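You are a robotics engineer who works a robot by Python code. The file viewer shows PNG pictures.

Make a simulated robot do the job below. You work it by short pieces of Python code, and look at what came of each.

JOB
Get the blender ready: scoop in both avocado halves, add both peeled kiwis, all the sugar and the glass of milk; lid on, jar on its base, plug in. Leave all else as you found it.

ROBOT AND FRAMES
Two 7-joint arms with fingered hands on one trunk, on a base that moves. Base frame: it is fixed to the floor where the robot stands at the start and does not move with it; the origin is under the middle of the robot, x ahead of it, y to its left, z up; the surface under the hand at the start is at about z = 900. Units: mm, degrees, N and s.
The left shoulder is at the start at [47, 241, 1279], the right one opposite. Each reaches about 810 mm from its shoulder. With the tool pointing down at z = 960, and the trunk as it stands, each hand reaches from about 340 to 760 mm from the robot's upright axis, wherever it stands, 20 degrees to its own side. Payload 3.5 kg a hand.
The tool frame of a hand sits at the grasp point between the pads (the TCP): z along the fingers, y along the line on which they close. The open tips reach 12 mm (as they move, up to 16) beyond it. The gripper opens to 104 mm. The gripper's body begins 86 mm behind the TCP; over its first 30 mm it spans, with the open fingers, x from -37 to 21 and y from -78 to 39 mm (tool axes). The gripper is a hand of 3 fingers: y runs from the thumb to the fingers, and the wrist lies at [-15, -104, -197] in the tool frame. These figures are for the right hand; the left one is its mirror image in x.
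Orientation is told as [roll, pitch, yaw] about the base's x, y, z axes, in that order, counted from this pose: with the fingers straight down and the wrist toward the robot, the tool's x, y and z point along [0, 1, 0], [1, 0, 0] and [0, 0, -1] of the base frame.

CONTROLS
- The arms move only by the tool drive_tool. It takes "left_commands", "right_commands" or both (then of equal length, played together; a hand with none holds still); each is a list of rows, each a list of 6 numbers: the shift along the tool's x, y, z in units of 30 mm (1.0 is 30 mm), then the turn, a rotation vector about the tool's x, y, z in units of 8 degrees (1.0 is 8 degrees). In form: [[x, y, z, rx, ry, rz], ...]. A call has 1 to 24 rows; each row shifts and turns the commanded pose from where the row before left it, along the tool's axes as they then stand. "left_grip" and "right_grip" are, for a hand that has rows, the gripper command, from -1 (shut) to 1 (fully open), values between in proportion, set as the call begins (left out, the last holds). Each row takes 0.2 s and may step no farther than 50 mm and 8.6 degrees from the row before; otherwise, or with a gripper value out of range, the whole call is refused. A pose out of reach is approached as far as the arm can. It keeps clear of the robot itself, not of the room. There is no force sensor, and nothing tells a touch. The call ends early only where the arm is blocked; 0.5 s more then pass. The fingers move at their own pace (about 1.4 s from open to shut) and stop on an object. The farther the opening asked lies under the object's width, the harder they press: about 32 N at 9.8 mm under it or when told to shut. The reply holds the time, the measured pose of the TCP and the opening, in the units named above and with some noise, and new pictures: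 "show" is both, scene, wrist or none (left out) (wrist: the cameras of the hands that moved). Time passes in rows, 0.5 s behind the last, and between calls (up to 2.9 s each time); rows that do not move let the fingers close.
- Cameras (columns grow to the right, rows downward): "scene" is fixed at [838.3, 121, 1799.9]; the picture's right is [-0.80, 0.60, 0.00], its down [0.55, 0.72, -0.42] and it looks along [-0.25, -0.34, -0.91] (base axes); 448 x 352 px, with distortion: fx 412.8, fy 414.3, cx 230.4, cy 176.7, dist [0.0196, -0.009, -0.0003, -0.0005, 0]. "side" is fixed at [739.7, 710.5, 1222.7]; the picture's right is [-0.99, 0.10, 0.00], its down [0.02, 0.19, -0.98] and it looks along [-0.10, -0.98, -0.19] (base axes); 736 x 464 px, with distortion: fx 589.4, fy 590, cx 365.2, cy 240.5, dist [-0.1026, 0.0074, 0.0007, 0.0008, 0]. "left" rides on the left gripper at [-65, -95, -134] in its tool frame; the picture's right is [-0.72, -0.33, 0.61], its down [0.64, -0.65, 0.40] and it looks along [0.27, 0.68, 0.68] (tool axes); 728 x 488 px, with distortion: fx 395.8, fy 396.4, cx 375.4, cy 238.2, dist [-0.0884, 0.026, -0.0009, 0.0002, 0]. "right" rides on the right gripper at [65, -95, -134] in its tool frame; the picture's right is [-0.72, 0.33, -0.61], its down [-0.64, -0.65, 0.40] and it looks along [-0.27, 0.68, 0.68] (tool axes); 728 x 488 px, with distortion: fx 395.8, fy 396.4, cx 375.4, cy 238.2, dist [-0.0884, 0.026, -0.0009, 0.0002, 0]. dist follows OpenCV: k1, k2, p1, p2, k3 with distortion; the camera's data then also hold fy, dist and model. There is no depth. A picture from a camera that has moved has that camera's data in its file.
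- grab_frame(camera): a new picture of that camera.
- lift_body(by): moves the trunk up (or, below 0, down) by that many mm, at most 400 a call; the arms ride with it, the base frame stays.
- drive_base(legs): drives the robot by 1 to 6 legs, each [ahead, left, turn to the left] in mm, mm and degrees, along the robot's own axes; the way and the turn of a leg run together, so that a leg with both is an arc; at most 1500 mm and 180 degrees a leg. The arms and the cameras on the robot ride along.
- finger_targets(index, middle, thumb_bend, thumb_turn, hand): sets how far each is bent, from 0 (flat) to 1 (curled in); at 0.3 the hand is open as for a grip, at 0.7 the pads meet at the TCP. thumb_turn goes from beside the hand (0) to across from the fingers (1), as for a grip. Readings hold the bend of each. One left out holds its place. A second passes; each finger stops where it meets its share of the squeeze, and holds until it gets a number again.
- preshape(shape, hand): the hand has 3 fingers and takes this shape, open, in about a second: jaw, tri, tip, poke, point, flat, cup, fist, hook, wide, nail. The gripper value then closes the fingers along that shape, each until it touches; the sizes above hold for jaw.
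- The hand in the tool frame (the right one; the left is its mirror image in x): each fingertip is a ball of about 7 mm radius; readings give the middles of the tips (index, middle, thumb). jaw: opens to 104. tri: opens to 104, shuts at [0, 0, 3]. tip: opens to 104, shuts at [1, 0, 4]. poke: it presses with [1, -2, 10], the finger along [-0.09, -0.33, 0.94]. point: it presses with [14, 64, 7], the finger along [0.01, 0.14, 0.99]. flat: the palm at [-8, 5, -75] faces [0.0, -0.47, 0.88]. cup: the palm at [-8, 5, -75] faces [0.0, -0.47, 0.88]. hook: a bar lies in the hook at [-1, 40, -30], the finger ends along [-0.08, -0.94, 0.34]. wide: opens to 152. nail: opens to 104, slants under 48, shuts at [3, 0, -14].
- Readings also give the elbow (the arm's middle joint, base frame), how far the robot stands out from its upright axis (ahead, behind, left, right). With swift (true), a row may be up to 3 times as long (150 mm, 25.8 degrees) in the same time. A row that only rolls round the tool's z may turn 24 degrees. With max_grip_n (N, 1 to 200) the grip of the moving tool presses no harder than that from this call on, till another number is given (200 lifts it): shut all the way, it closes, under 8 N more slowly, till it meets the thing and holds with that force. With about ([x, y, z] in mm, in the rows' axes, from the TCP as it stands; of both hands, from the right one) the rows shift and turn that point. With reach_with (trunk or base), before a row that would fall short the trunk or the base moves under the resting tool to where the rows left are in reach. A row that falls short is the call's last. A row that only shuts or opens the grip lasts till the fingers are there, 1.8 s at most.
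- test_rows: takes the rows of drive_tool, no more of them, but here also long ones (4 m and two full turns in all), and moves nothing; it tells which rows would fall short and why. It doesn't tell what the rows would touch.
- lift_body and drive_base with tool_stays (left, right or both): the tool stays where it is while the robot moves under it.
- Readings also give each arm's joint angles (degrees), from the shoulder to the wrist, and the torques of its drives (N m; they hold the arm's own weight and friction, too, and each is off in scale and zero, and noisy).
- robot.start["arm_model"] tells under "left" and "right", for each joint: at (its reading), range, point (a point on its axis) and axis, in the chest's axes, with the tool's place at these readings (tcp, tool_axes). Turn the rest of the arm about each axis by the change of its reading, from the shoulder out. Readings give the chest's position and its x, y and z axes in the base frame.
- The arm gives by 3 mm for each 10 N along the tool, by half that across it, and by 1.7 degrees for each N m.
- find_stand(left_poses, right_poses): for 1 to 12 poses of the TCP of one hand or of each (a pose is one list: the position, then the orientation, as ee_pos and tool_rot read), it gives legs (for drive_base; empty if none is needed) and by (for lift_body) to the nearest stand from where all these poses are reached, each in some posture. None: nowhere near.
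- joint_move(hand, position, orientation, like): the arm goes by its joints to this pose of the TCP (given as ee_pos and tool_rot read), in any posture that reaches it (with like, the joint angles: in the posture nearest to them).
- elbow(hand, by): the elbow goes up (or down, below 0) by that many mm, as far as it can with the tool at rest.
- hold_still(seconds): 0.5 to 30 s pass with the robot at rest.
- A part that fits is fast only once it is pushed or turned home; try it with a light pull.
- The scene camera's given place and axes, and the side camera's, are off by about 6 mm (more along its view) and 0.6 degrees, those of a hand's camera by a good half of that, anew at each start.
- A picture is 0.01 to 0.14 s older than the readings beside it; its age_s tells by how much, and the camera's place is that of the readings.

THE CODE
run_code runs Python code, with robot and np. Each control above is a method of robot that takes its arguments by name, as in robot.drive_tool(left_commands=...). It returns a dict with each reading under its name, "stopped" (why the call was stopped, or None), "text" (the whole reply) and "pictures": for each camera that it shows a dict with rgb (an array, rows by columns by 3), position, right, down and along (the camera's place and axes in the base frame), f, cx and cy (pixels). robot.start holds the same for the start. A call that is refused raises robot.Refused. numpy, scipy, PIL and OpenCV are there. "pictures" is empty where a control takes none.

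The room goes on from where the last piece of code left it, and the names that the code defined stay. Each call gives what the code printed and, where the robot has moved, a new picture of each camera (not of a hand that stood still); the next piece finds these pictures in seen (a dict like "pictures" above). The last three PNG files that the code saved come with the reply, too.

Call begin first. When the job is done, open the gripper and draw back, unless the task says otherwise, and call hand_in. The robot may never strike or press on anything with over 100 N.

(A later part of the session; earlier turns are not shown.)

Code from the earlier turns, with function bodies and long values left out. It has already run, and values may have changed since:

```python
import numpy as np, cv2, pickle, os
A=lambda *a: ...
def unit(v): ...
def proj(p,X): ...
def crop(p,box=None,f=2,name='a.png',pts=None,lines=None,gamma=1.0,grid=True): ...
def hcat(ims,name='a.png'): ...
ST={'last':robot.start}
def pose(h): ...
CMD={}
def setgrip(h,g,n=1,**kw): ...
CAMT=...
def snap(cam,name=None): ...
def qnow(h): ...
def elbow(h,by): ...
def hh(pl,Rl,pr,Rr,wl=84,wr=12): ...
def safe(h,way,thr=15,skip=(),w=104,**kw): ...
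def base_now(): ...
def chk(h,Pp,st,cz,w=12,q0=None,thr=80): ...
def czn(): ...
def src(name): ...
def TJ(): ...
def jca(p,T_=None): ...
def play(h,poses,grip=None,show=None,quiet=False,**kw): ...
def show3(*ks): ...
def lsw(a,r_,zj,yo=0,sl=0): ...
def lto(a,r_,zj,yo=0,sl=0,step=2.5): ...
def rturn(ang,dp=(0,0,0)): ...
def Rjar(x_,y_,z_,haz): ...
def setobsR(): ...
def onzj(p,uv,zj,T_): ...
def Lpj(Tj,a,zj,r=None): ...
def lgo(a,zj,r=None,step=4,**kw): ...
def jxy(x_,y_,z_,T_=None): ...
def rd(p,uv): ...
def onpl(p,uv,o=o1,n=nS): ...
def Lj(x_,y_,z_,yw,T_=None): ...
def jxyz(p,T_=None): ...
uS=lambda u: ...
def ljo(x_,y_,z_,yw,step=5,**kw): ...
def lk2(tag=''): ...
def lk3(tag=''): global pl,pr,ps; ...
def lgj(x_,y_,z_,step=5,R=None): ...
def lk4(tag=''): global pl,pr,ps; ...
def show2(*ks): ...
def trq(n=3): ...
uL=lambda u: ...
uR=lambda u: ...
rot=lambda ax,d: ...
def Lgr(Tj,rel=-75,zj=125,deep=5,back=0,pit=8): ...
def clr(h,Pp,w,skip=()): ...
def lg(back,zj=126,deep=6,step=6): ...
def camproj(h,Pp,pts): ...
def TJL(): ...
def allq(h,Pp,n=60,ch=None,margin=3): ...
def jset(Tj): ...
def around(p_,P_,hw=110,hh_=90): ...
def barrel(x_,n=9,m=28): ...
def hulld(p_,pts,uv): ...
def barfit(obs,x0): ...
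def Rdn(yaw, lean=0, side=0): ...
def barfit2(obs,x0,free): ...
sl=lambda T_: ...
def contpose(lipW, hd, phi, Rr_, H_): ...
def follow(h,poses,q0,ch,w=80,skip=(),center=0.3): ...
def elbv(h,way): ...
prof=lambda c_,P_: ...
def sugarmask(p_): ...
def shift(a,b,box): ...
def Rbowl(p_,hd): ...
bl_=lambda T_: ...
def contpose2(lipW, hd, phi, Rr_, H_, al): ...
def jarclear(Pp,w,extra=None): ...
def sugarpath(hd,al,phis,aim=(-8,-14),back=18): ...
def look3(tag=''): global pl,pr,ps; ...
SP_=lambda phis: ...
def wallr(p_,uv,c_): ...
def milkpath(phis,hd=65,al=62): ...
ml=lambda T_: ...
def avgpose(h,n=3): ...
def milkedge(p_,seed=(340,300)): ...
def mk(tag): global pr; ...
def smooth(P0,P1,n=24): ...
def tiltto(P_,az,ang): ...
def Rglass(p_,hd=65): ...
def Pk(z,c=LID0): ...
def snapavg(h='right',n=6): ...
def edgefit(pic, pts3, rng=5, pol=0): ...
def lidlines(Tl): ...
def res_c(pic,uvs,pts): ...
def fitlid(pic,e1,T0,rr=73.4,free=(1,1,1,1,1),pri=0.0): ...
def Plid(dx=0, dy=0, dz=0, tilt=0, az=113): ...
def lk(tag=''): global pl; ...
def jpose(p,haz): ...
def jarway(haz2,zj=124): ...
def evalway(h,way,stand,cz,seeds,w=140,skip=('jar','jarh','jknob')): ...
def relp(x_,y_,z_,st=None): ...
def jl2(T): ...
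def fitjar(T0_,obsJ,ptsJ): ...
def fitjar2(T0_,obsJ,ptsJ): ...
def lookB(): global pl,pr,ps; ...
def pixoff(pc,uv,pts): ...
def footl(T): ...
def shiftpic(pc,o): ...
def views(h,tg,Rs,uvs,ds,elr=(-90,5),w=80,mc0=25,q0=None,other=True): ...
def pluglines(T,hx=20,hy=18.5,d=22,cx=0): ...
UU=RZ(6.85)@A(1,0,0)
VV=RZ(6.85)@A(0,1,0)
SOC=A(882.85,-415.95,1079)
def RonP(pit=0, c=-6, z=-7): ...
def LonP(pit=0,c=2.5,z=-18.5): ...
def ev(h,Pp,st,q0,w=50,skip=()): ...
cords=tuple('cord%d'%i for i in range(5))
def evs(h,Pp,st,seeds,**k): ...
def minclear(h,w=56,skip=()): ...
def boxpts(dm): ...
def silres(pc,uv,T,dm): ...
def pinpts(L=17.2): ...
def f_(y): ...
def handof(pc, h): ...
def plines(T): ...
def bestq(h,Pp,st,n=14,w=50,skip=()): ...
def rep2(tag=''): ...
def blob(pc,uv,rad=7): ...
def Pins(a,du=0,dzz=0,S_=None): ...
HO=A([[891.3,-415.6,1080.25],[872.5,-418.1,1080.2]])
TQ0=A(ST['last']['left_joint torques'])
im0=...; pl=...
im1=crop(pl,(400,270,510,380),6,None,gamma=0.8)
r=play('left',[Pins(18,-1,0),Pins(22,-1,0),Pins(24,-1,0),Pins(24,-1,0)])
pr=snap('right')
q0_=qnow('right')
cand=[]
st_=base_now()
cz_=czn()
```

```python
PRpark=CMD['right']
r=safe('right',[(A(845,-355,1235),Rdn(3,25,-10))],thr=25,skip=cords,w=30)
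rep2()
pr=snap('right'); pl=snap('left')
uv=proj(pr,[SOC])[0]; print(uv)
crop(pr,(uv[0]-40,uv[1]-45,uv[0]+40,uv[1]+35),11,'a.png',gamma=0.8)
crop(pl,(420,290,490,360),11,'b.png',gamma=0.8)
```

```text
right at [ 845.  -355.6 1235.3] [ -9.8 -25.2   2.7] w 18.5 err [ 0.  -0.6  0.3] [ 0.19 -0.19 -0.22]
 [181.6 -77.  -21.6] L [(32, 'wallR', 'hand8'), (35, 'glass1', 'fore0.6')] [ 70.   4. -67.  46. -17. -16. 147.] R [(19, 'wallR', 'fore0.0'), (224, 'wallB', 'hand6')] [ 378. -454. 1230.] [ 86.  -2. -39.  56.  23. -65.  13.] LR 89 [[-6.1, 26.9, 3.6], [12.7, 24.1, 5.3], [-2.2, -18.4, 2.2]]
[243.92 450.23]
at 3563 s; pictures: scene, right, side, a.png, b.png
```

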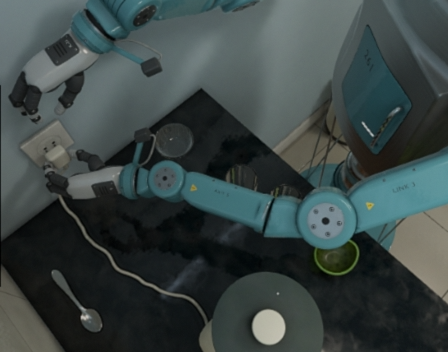

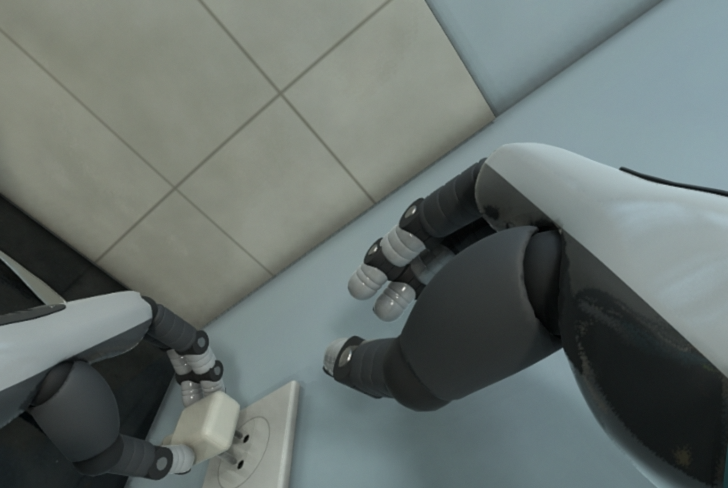

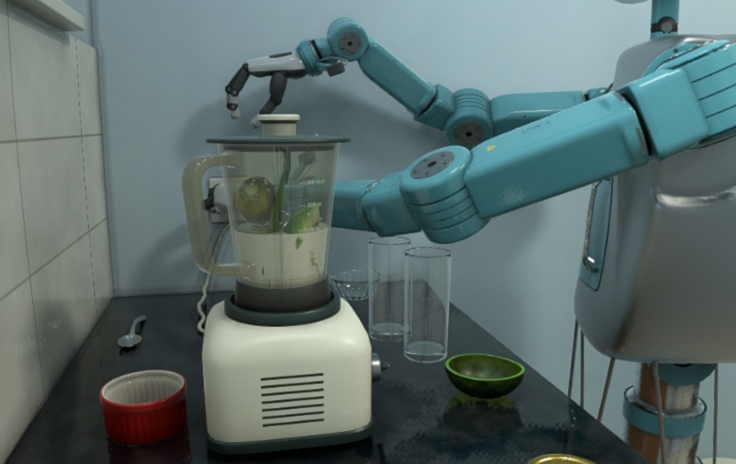

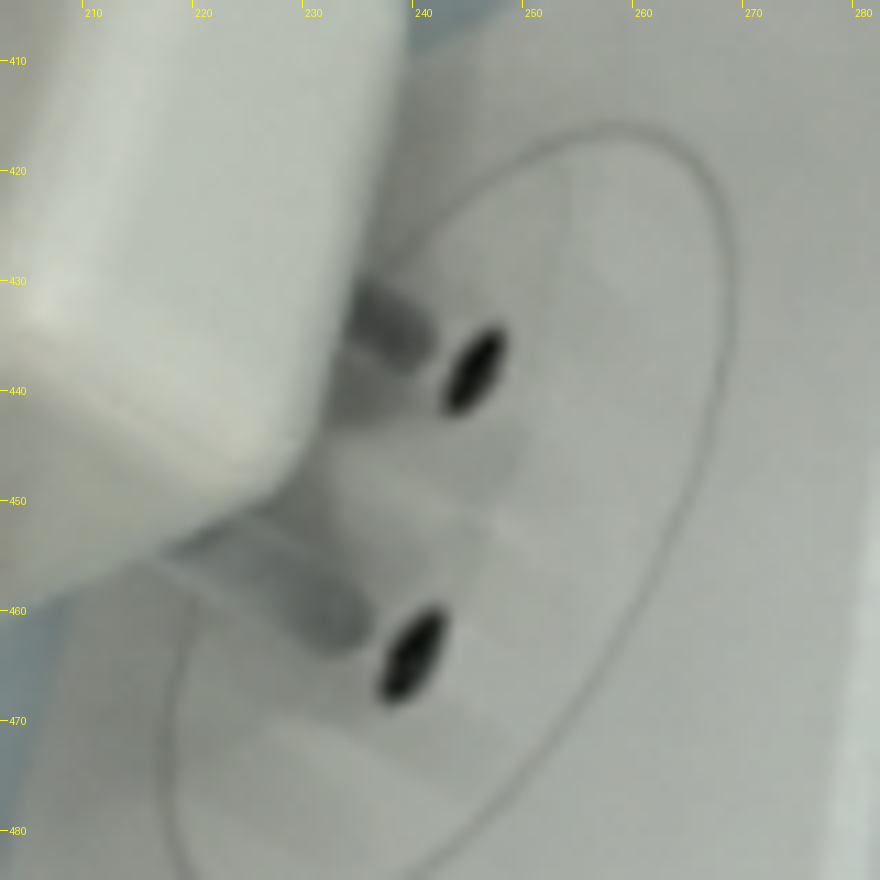

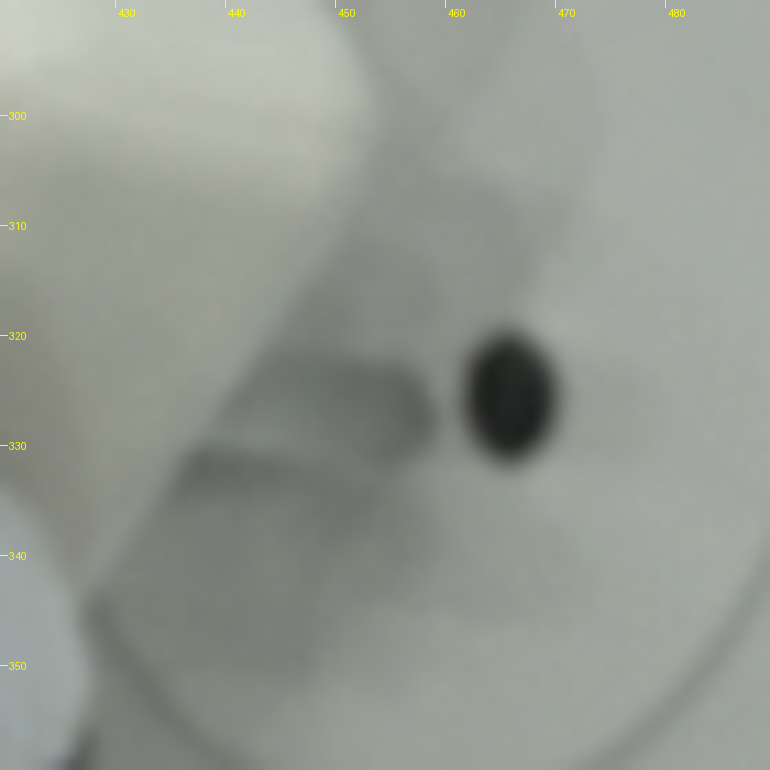

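```python
def jac(p_,X):
    return np.c_[[ (proj(p_,[X+d_])[0]-proj(p_,[X-d_])[0])/2 for d_ in (UU,VV,A(0,0,1.))]].T
Jr=jac(pr,HO[1]); Jl=jac(pl,HO[1]); print(Jr.round(2),Jl.round(2))
dd=np.r_[A(240.1,464.2)-A(233.0,460.7),A(465.8,325.6)-A(454.3,327.0)]
s_,res,_,sv=np.linalg.lstsq(np.r_[Jr,Jl],dd,rcond=None); print(s_,res,sv)
for dv in (-3,-4,-5,-6,-7):
    JJ=np.r_[Jr,Jl]; s2,res2,_,_=np.linalg.lstsq(JJ[:,[0,2]],dd-JJ[:,1]*dv,rcond=None); print(dv,s2,res2)
r=elbow('right',40); rep2()
```

```text
[[ 0.31 -1.12  1.01]
 [-1.44 -0.6  -0.5 ]] [[-1.16 -1.41  1.05]
 [-1.39 -0.13 -1.57]]
[-1.94 -4.18  3.05] [0.12] [2.7  2.53 0.48]
-3 [-2.76  3.9 ] [0.79]
-4 [-2.07  3.18] [0.14]
-5 [-1.37  2.46] [0.45]
-6 [-0.68  1.74] [1.73]
-7 [0.02 1.02] [3.97]
STOPPED: stopped (right hand): the arm was blocked; the commanded pose is now the measured one
 [181.6 -77.1 -21.7] L [(33, 'wallR', 'hand8'), (37, 'glass1', 'fore0.6')] [ 70.   5. -67.  46. -17. -16. 147.] R [(7, 'wallR', 'fore0.0'), (222, 'wallB', 'hand6')] [ 376. -467. 1245.] [ 89.   2. -49.  56.  30. -63.  18.] LR 88 [[-6.1, 26.9, 3.6], [12.7, 24.1, 5.3], [-2.2, -18.4, 2.2]]
at 3564 s; pictures: scene, side
```

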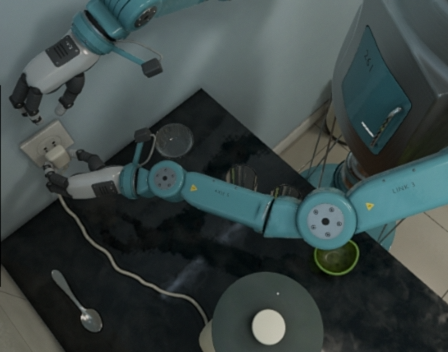

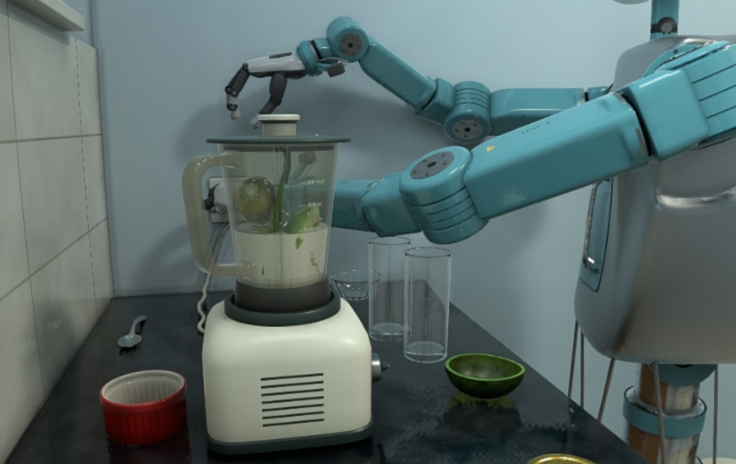

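```python
print(ST['last']['right_joint torques'])
r=elbow('right',-45); rep2(); print(ST['last']['right_joint torques'],CMD['left'][0],Pins(24,-1,0)[0])
```

```text
[15.88, -0.48, 3.1, 3.0, -0.33, 0.65, 0.05]
 [181.6 -77.1 -21.6] L [(32, 'wallR', 'hand8'), (35, 'glass1', 'fore0.6')] [ 70.   4. -67.  45. -17. -16. 148.] R [(46, 'wallR', 'fore0.0'), (222, 'wallB', 'hand6')] [ 386. -426. 1217.] [ 82.  -8. -24.  56.  12. -67.   4.] LR 88 [[-6.3, 26.7, 5.9], [12.7, 24.1, 5.3], [-2.2, -18.4, 2.2]]
[15.88, -0.53, 1.17, 4.6, -0.24, 0.77, 0.12] [ 873.75 -372.92 1075.06] [ 873.75 -372.92 1075.06]
at 3565 s; pictures: scene, side
```

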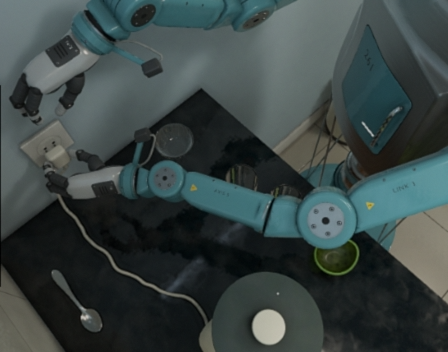

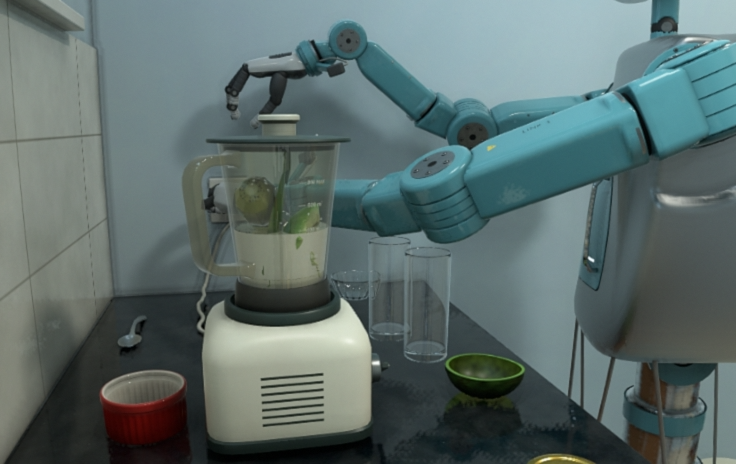

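```python
DU,DZ=-2.6,2.7
r=play('left',[Pins(24,DU,DZ)]*2+[Pins(22,DU,DZ)]*2,quiet=True)
def both2(n='a.png'):
    global pr,pl
    pr=snap('right'); pl=snap('left'); uv=proj(pr,[SOC])[0]
    hcat([crop(pr,(uv[0]-40,uv[1]-45,uv[0]+30,uv[1]+35),10,None,gamma=0.8),crop(pl,(420,285,490,365),10,None,gamma=0.8)]).save(n)
both2('a.png'); print((A(r['left_joint torques'])-TQ0).round(2))
r=play('left',[Pins(19,DU,DZ)]*2,quiet=True)
both2('b.png'); print((A(r['left_joint torques'])-TQ0).round(2))
```

```text
[-0.64 -0.17  0.41 -0.38 -0.14  0.13  0.01]
[-1.19  0.61 -0.14  0.24 -0.12  0.   -0.02]
at 3567 s; pictures: scene, left, side, a.png, b.png
```

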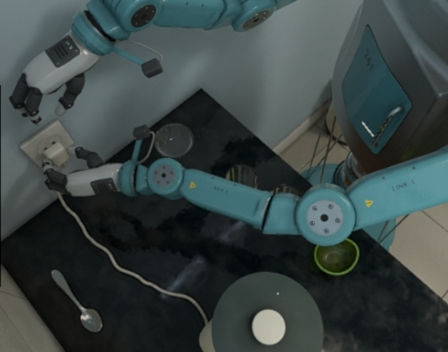

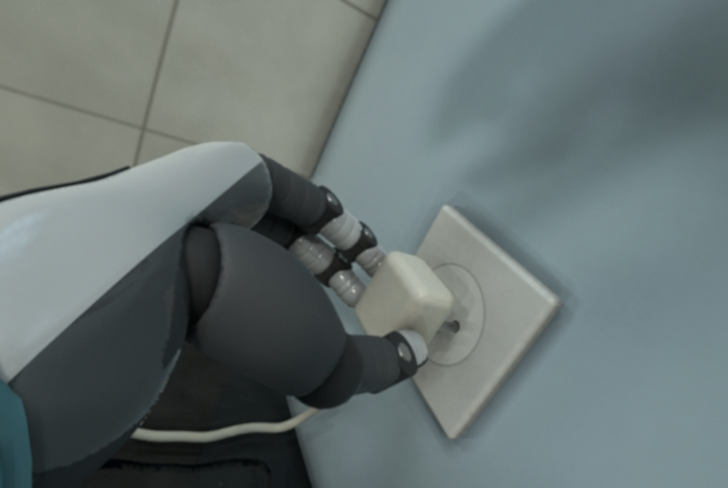

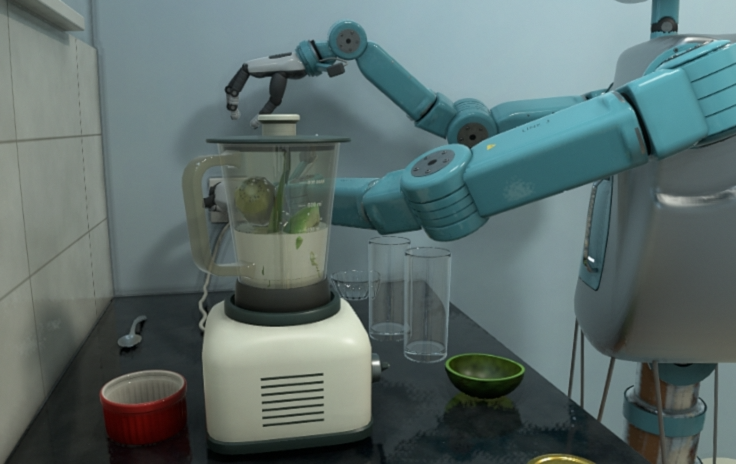

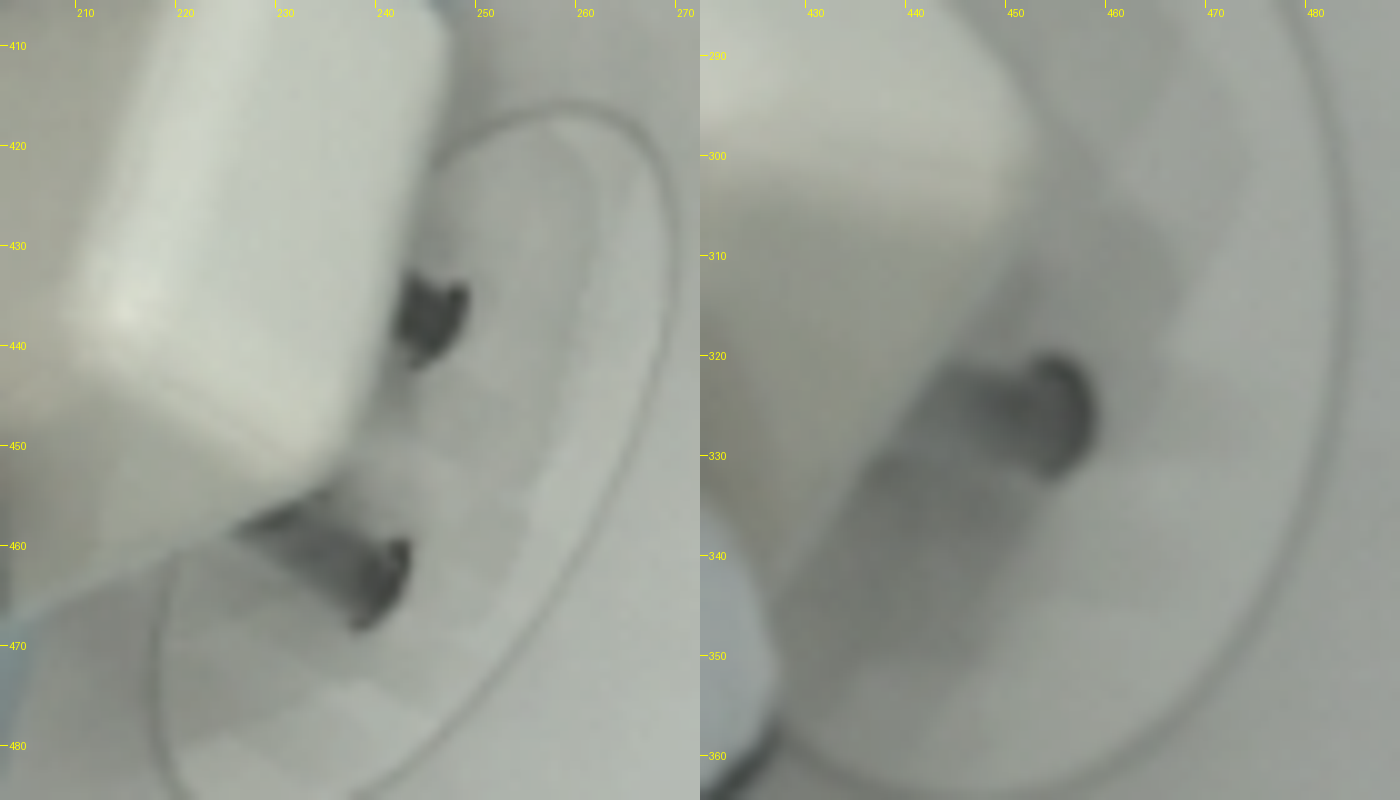

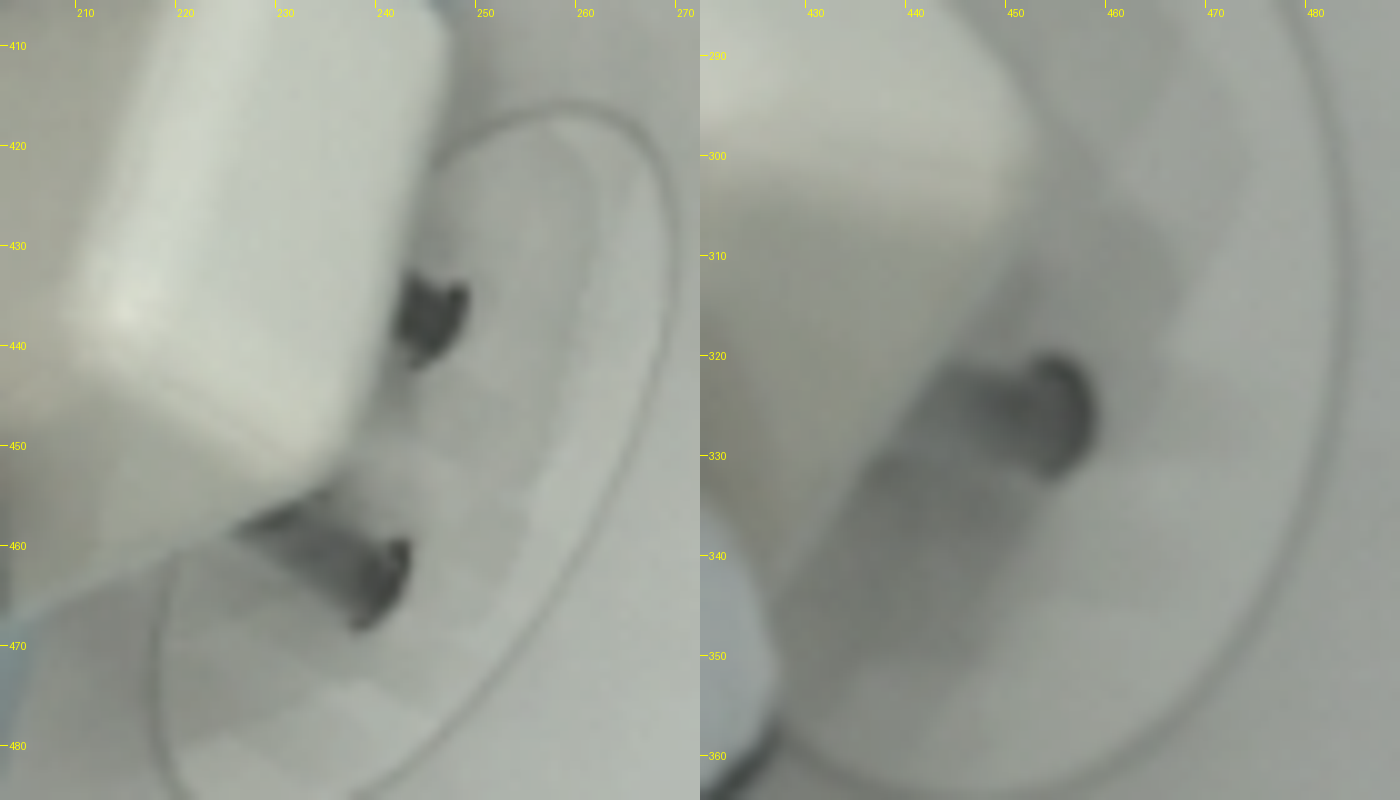

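```python
for a in (16,13,10,7,4):
    r=play('left',[Pins(a,DU,DZ)]*2,quiet=True)
    dq=(A(r['left_joint torques'])-TQ0).round(2)
    print(a,dq,(pose('left')[0]-CMD['left'][0]).round(1),r['left_fingertips'],r['left_gripper_width'])
    if abs(dq[1])>9: break
both2('a.png')
```

```text
16 [-1.58 -0.07 -0.53  0.35 -0.09  0.13 -0.07] [ 0.4 -0.3 -0.1] [[-7.2, 26.7, 5.3], [12.0, 25.2, 4.8], [-2.2, -18.4, 2.2]] 29.7
13 [-0.64 -1.35 -0.07 -0.26 -0.15  0.18 -0.03] [0.9 1.9 0.4] [[-5.8, 26.5, 4.4], [12.6, 25.6, 6.0], [-2.8, -17.6, 1.9]] 29.7
10 [ 0.2  -2.22 -0.85  1.1  -0.04  0.49 -0.04] [ 0.5  3.7 -1.6] [[-5.8, 26.5, 4.4], [12.2, 24.4, 6.4], [-2.9, -19.5, 2.3]] 29.0
7 [ 1.11 -2.17 -0.66  1.02  0.01  0.34 -0.06] [ 0.   3.6 -0.4] [[-5.8, 26.5, 4.4], [12.2, 24.4, 6.4], [-2.9, -19.5, 2.3]] 29.0
4 [ 0.41 -2.48 -0.89  1.64 -0.09  0.61 -0.04] [ 0.4  4.  -1.1] [[-5.8, 26.5, 4.4], [12.2, 24.4, 6.4], [-2.9, -19.5, 2.3]] 29.0
at 3570 s; pictures: scene, left, side, a.png
```

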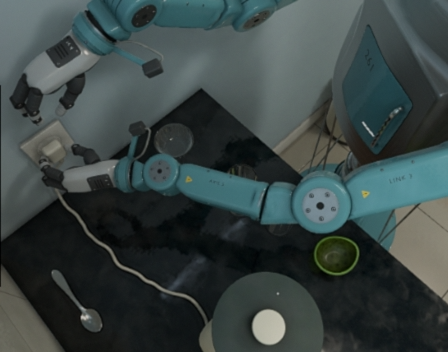

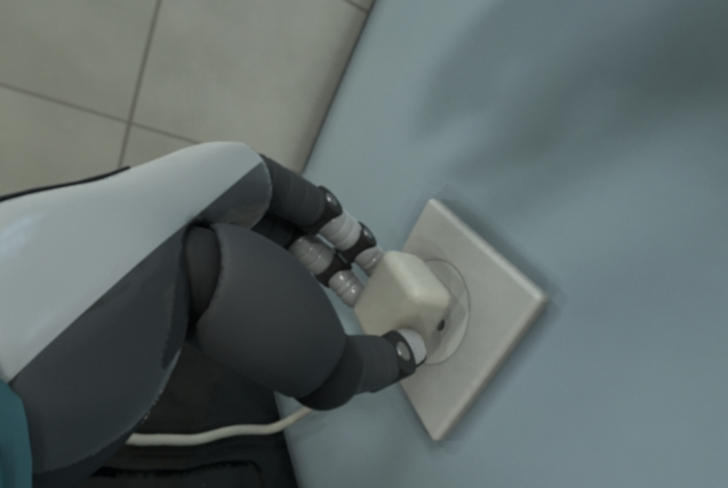

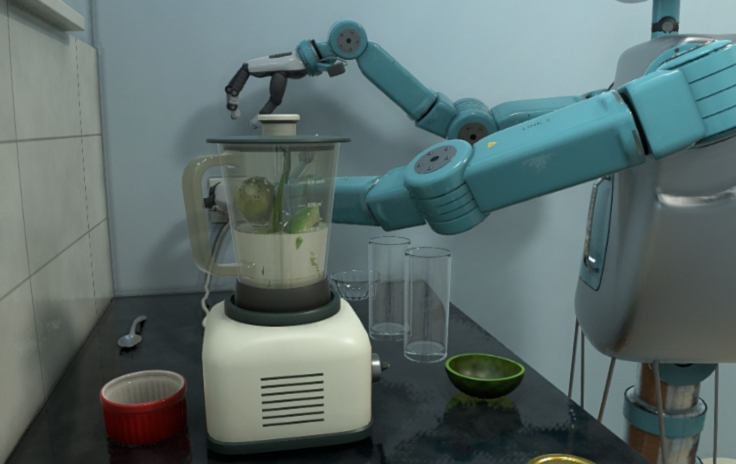

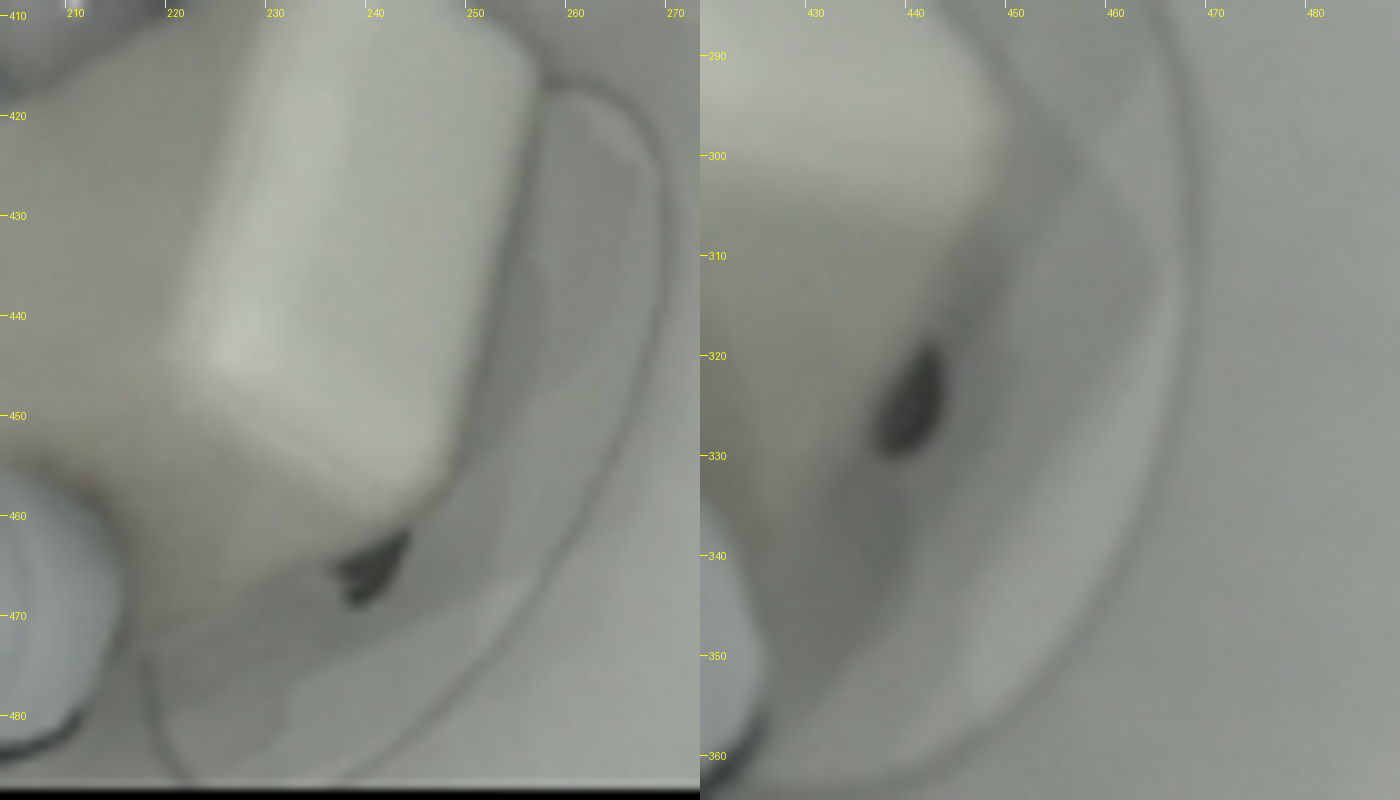

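```python
for a in (1,-2,-5,-8,-11,-14):
    r=play('left',[Pins(a,DU,DZ)]*2,quiet=True)
    dq=(A(r['left_joint torques'])-TQ0).round(2)
    print(a,dq,(pose('left')[0]-CMD['left'][0]).round(1),r['left_fingertips'],r['left_gripper_width'],minclear('left',50,cords)[:2])
    if abs(dq[5])>1.5 or abs(dq[1])>7 or r.get('bad'): break
both2('a.png')
```

```text
1 [ 1.96 -3.07 -1.07  2.02  0.06  0.46 -0.08] [ 0.3  6.3 -2.4] [[-5.8, 26.5, 4.4], [12.4, 24.0, 4.5], [-2.9, -19.5, 2.3]] 29.3 [(17, 'wallR', 'hand8'), (35, 'glass1', 'fore0.6')]
-2 [ 1.62 -5.67 -1.85  1.91  0.    0.93 -0.16] [ 1.9  7.7 -2.1] [[-5.6, 25.4, 4.2], [10.9, 22.5, 5.1], [-2.5, -20.6, 1.5]] 30.5 [(15, 'wallR', 'hand8'), (36, 'glass1', 'fore0.6')]
-5 [ 1.38 -6.67 -2.01  2.67 -0.08  1.03 -0.08] [ 1.4  9.9 -0.6] [[-4.8, 25.5, 3.1], [11.7, 21.7, 4.2], [-1.7, -21.1, 1.6]] 31.5 [(14, 'wallR', 'hand8'), (37, 'glass1', 'fore0.6')]
-8 [ 0.89 -6.68 -2.5   2.22 -0.05  0.88 -0.14] [ 2.1  8.1 -1.5] [[-4.8, 24.4, 3.3], [11.7, 21.7, 4.2], [-1.7, -21.1, 1.6]] 32.2 [(9, 'wallR', 'hand8'), (37, 'glass1', 'fore0.6')]
-11 [ 1.86 -7.62 -2.15  2.56 -0.1   0.73 -0.1 ] [ 3.3 10.2 -0.7] [[-5.1, 23.2, 2.8], [12.0, 21.1, 4.1], [-1.8, -21.8, 1.6]] 32.5 [(9, 'wallR', 'hand8'), (39, 'glass1', 'fore0.6')]
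at 3573 s; pictures: scene, left, side, a.png
```

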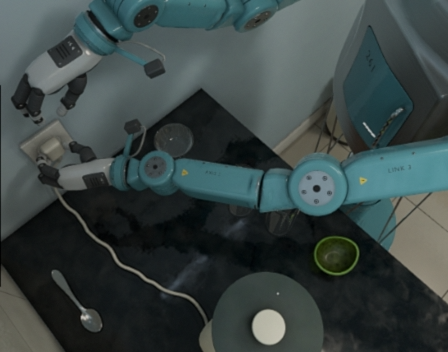

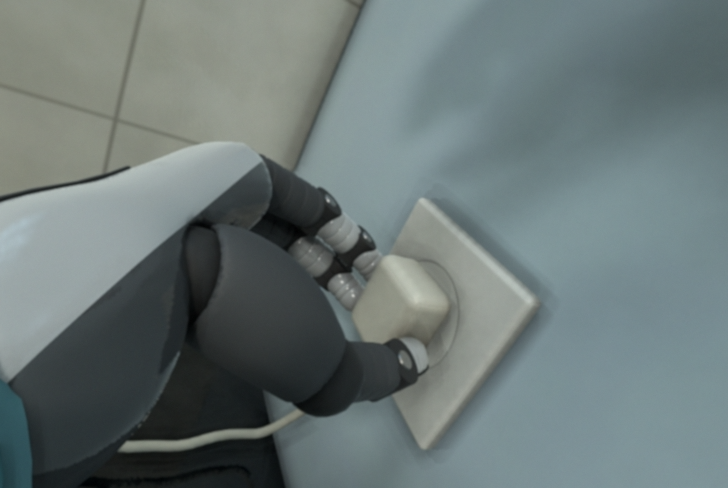

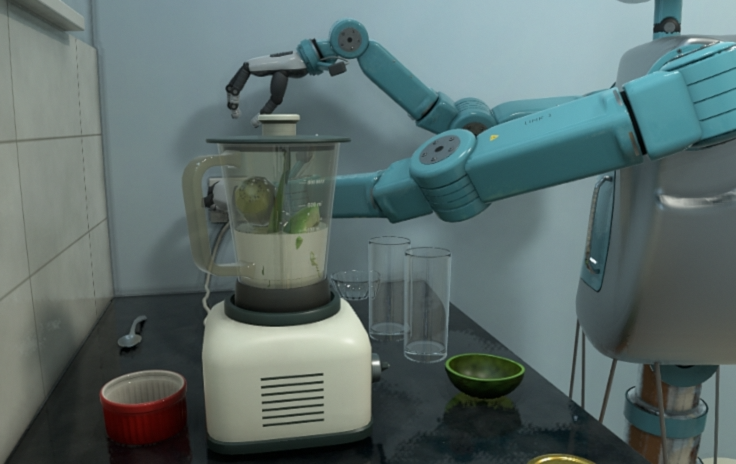

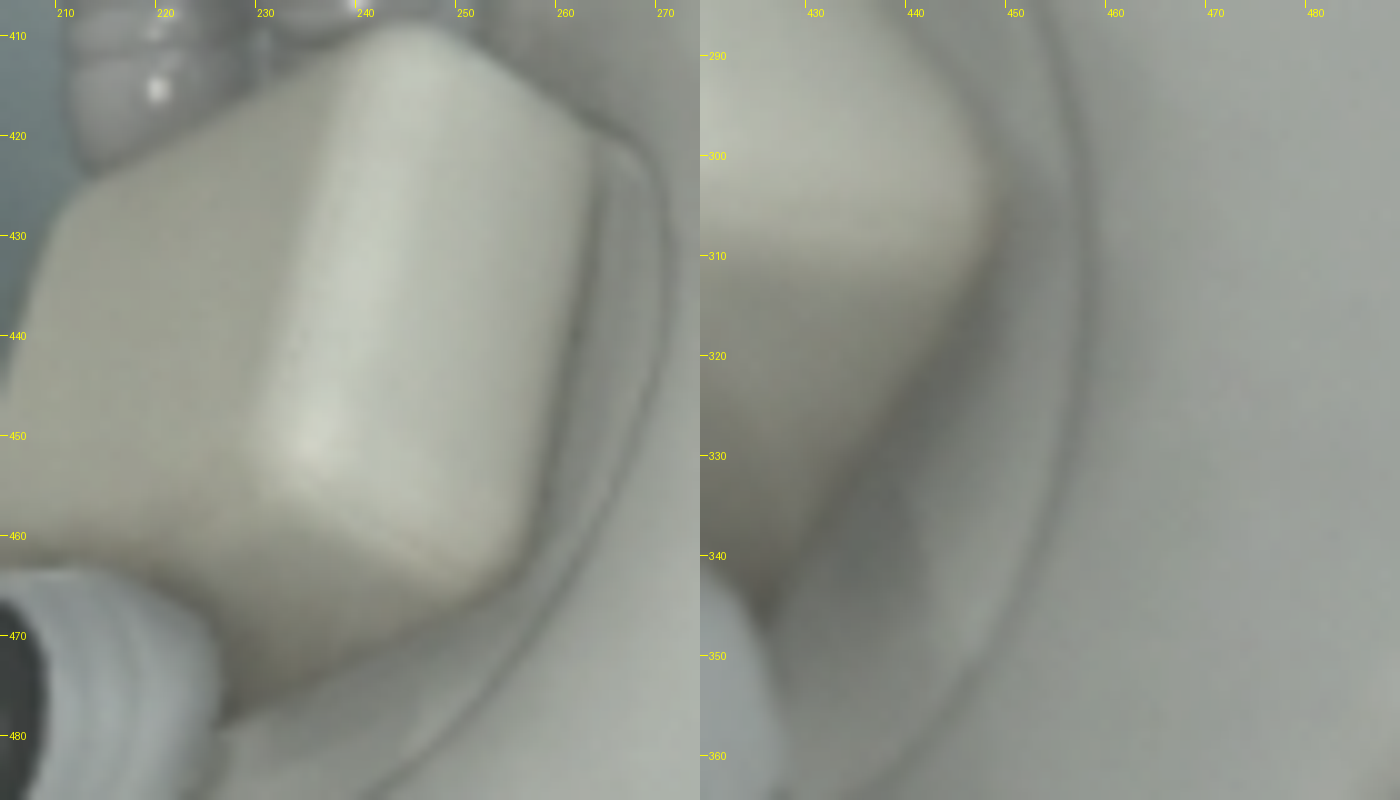

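```python
pr0=pr
for a in (-14,-17):
    r=play('left',[Pins(a,DU,DZ)]*2,quiet=True)
    dq=(A(r['left_joint torques'])-TQ0).round(2)
    print(a,dq,(pose('left')[0]-CMD['left'][0]).round(1),r['left_fingertips'],r['left_gripper_width'],minclear('left',50,cords)[:2])
    if abs(dq[1])>12 or r.get('bad'): break
pr=snap('right')
hcat([crop(pr0,(200,385,305,488),7,None,gamma=0.8),crop(pr,(200,385,305,488),7,None,gamma=0.8)]).save('a.png')
```

```text
-14 [ 1.82 -9.57 -2.97  3.84 -0.05  0.92 -0.13] [ 4.2 13.2 -0.8] [[-5.1, 21.7, 2.5], [12.4, 20.6, 2.6], [-1.3, -23.1, 2.1]] 32.7 [(7, 'wallR', 'hand8'), (41, 'glass1', 'fore0.6')]
!! deflected [ 6.05 14.71 -0.36] [-0.21  0.42 -0.16]
-17 [  0.95 -10.76  -4.49   4.84   0.02   0.94  -0.21] [ 6.1 14.7 -0.4] [[-4.5, 21.2, 2.0], [12.3, 18.3, 2.3], [-0.9, -25.4, 1.4]] 33.1 [(7, 'wallR', 'hand8'), (43, 'glass1', 'fore0.6')]
at 3575 s; pictures: scene, left, side, a.png
```

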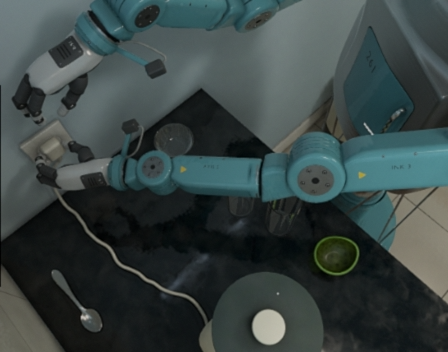

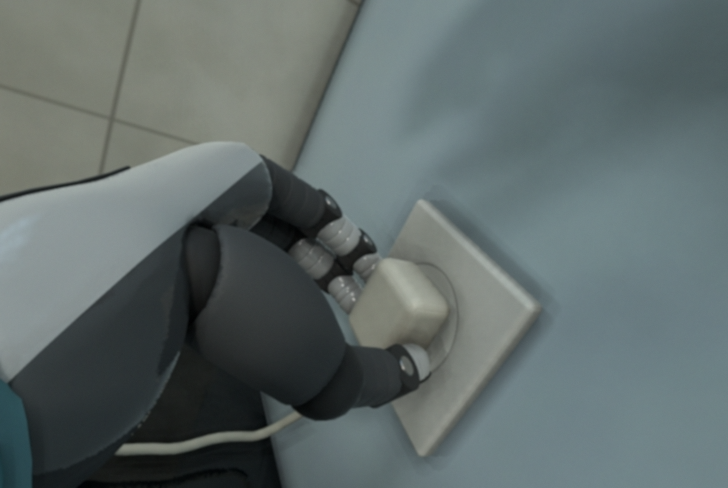

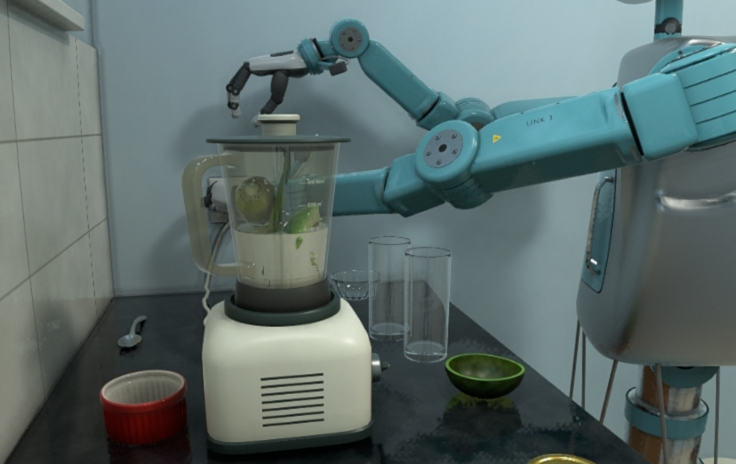

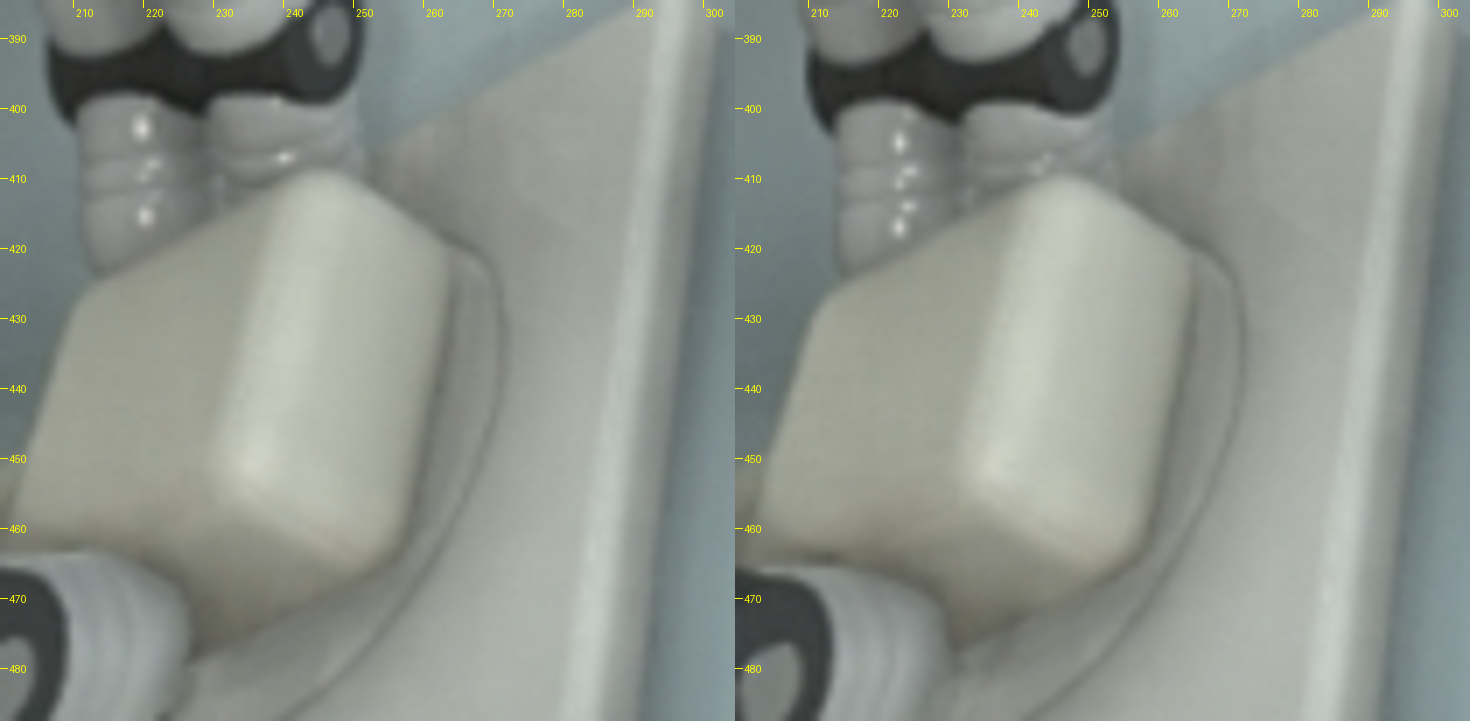

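```python
pr1=pr
for a in (-12,-7,-3,0,3,6):
    r=play('left',[Pins(a,DU,DZ)]*2,quiet=True)
    dq=(A(r['left_joint torques'])-TQ0).round(2)
    print(a,dq,(pose('left')[0]-CMD['left'][0]).round(1),r['left_fingertips'],r['left_gripper_width'],minclear('left',50,cords)[:2])
pr=snap('right')
hcat([crop(pr1,(200,385,305,488),7,None,gamma=0.8),crop(pr,(200,385,305,488),7,None,gamma=0.8)]).save('a.png')
```

```text
-12 [-0.23 -8.15 -2.87  3.98 -0.09  1.28 -0.18] [4.7 8.8 0.3] [[-4.5, 21.2, 2.0], [11.6, 18.9, 3.5], [-1.0, -24.1, 2.0]] 32.1 [(7, 'wallR', 'hand8'), (40, 'glass1', 'fore0.6')]
-7 [ 0.35 -5.89 -1.43  3.08 -0.06  1.07 -0.02] [ 3.7  5.5 -0.5] [[-4.6, 22.8, 2.8], [11.7, 20.8, 3.9], [-1.2, -21.9, 1.9]] 30.4 [(7, 'wallR', 'hand8'), (39, 'glass1', 'fore0.6')]
-3 [-0.23 -3.68 -1.79  1.97 -0.07  0.87 -0.08] [ 3.   3.2 -0.4] [[-4.9, 23.4, 3.3], [11.7, 20.8, 3.9], [-1.2, -22.1, 2.3]] 29.5 [(9, 'wallR', 'hand8'), (37, 'glass1', 'fore0.6')]
0 [-2.28 -2.26 -1.46  1.02 -0.09  0.96 -0.09] [ 2.2 -0.1  0. ] [[-4.8, 24.1, 4.4], [11.3, 20.8, 4.1], [-1.9, -21.3, 3.0]] 29.0 [(9, 'wallR', 'hand8'), (37, 'glass1', 'fore0.6')]
3 [-1.92 -1.06 -1.61  0.43 -0.12  0.56 -0.18] [ 2.9 -1.9 -0.4] [[-6.6, 23.9, 3.7], [11.3, 20.8, 4.1], [-1.9, -21.3, 3.0]] 29.0 [(9, 'wallR', 'hand8'), (38, 'glass1', 'fore0.6')]
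6 [-2.71  0.5  -1.29  0.27 -0.03  0.45 -0.17] [ 2.1 -5.  -1.6] [[-6.3, 25.6, 3.7], [11.3, 20.8, 4.1], [-3.1, -21.6, 3.1]] 28.8 [(10, 'wallR', 'hand8'), (36, 'glass1', 'fore0.6')]
at 3578 s; pictures: scene, right, left, side, a.png
```

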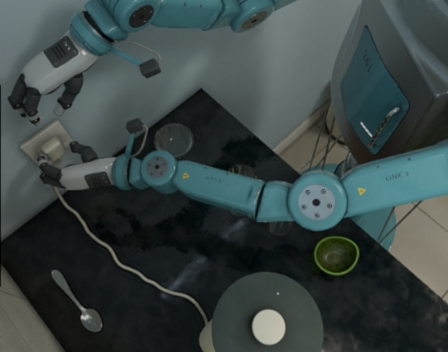

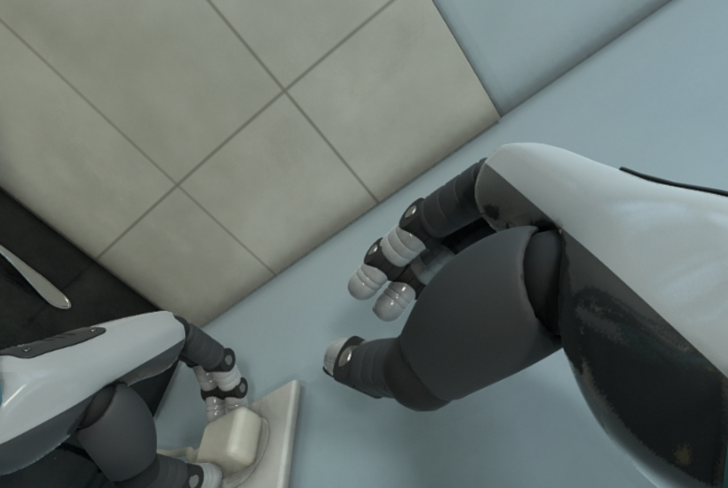

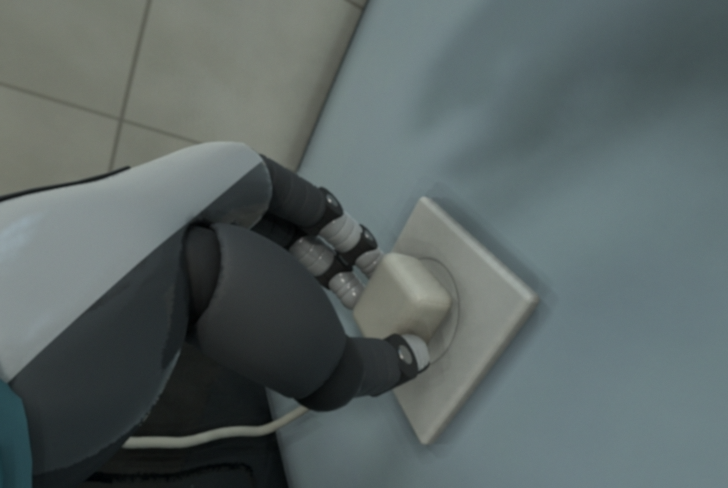

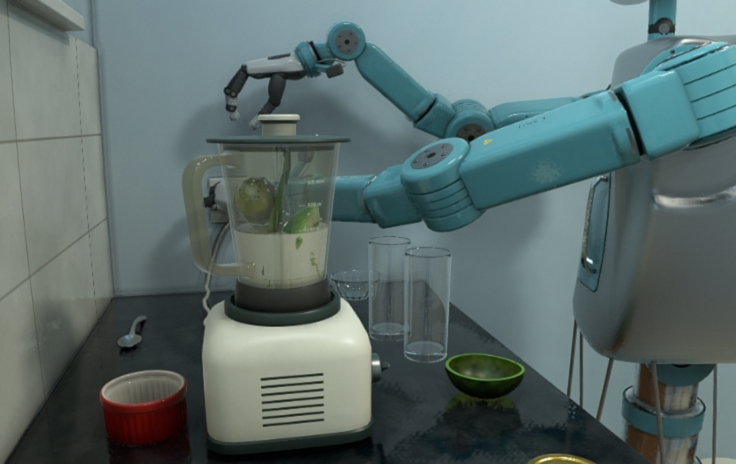

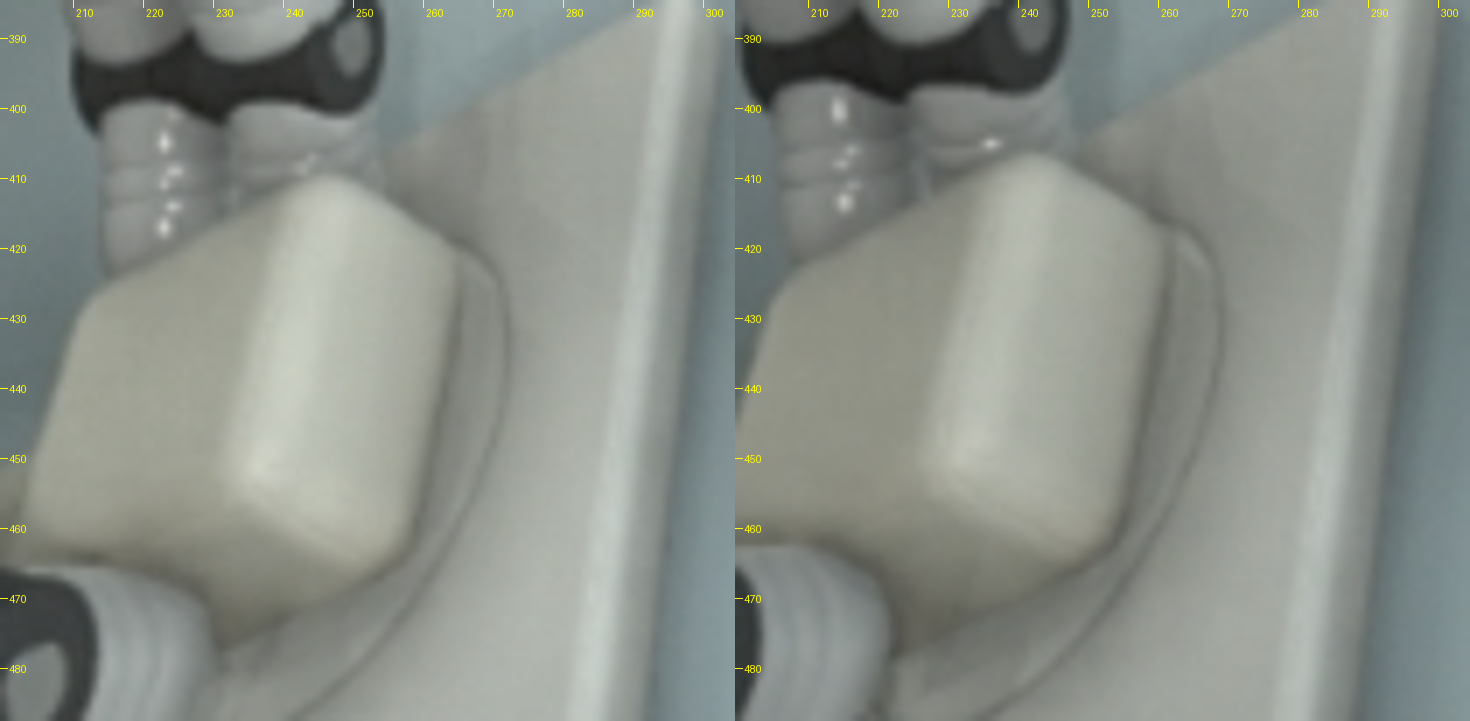

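```python
r=play('left',[Pins(a,DU,DZ) for a in (2,-2,-6,-10,-10,-10,-6,-2,0,1.5,1.5)],quiet=True)
print((A(r['left_joint torques'])-TQ0).round(2),(pose('left')[0]-CMD['left'][0]).round(1))
r=setgrip('left',-1,2,max_grip_n=10); r=setgrip('left',-1,2,max_grip_n=4)
r=setgrip('left',58/52-1,2); print(r['left_fingertips'],r['left_gripper_width'])
r=play('left',smooth(CMD['left'],Pins(45,DU,DZ),6))
rep2()
pl=snap('left'); pr=snap('right')
hcat([crop(pl,(390,225,540,385),5,None,gamma=0.8),crop(pr,(190,375,305,488),7,None,gamma=0.8)]).save('a.png')
```

```text
[-1.07 -0.57 -1.91  0.77  0.06  0.36 -0.14] [ 3.3 -1.3 -1.6]
left at [ 877.9 -396.5 1076.1] [-71.9 -10.    8. ] w 30.1 err [ 3.06 -1.05 -1.66] [-0.07  0.13  0.06]
left at [ 876.3 -396.1 1078. ] [-71.9 -10.    8. ] w 30.7 err [ 1.46 -0.65  0.24] [-0.07  0.13  0.06]
left at [ 875.3 -394.8 1077. ] [-72.  -10.1   7.8] w 60.2 err [ 0.46  0.65 -0.76] [-0.16  0.02 -0.16]
[[-5.0, 36.9, 3.8], [11.0, 35.9, 3.5], [-0.1, -37.4, 3.0]] 60.2
left at [ 870.2 -351.6 1077.8] [-71.9 -10.1   7.8] w 60.0 err [0.55 0.66 0.04] [-0.06  0.03 -0.14]
 [181.6 -77.1 -21.6] L [(40, 'glass2', 'fore0.4'), (41, 'glass1', 'fore0.6')] [ 69.  11. -69.  56. -14. -20. 147.] R [(47, 'wallR', 'fore0.0'), (224, 'wallB', 'hand6')] [ 386. -424. 1215.] [ 82.  -8. -25.  56.  12. -68.   4.] LR 97 [[-5.0, 36.9, 3.8], [11.0, 35.9, 3.5], [-0.1, -37.4, 3.0]]
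at 3585 s; pictures: scene, left, side, a.png
```

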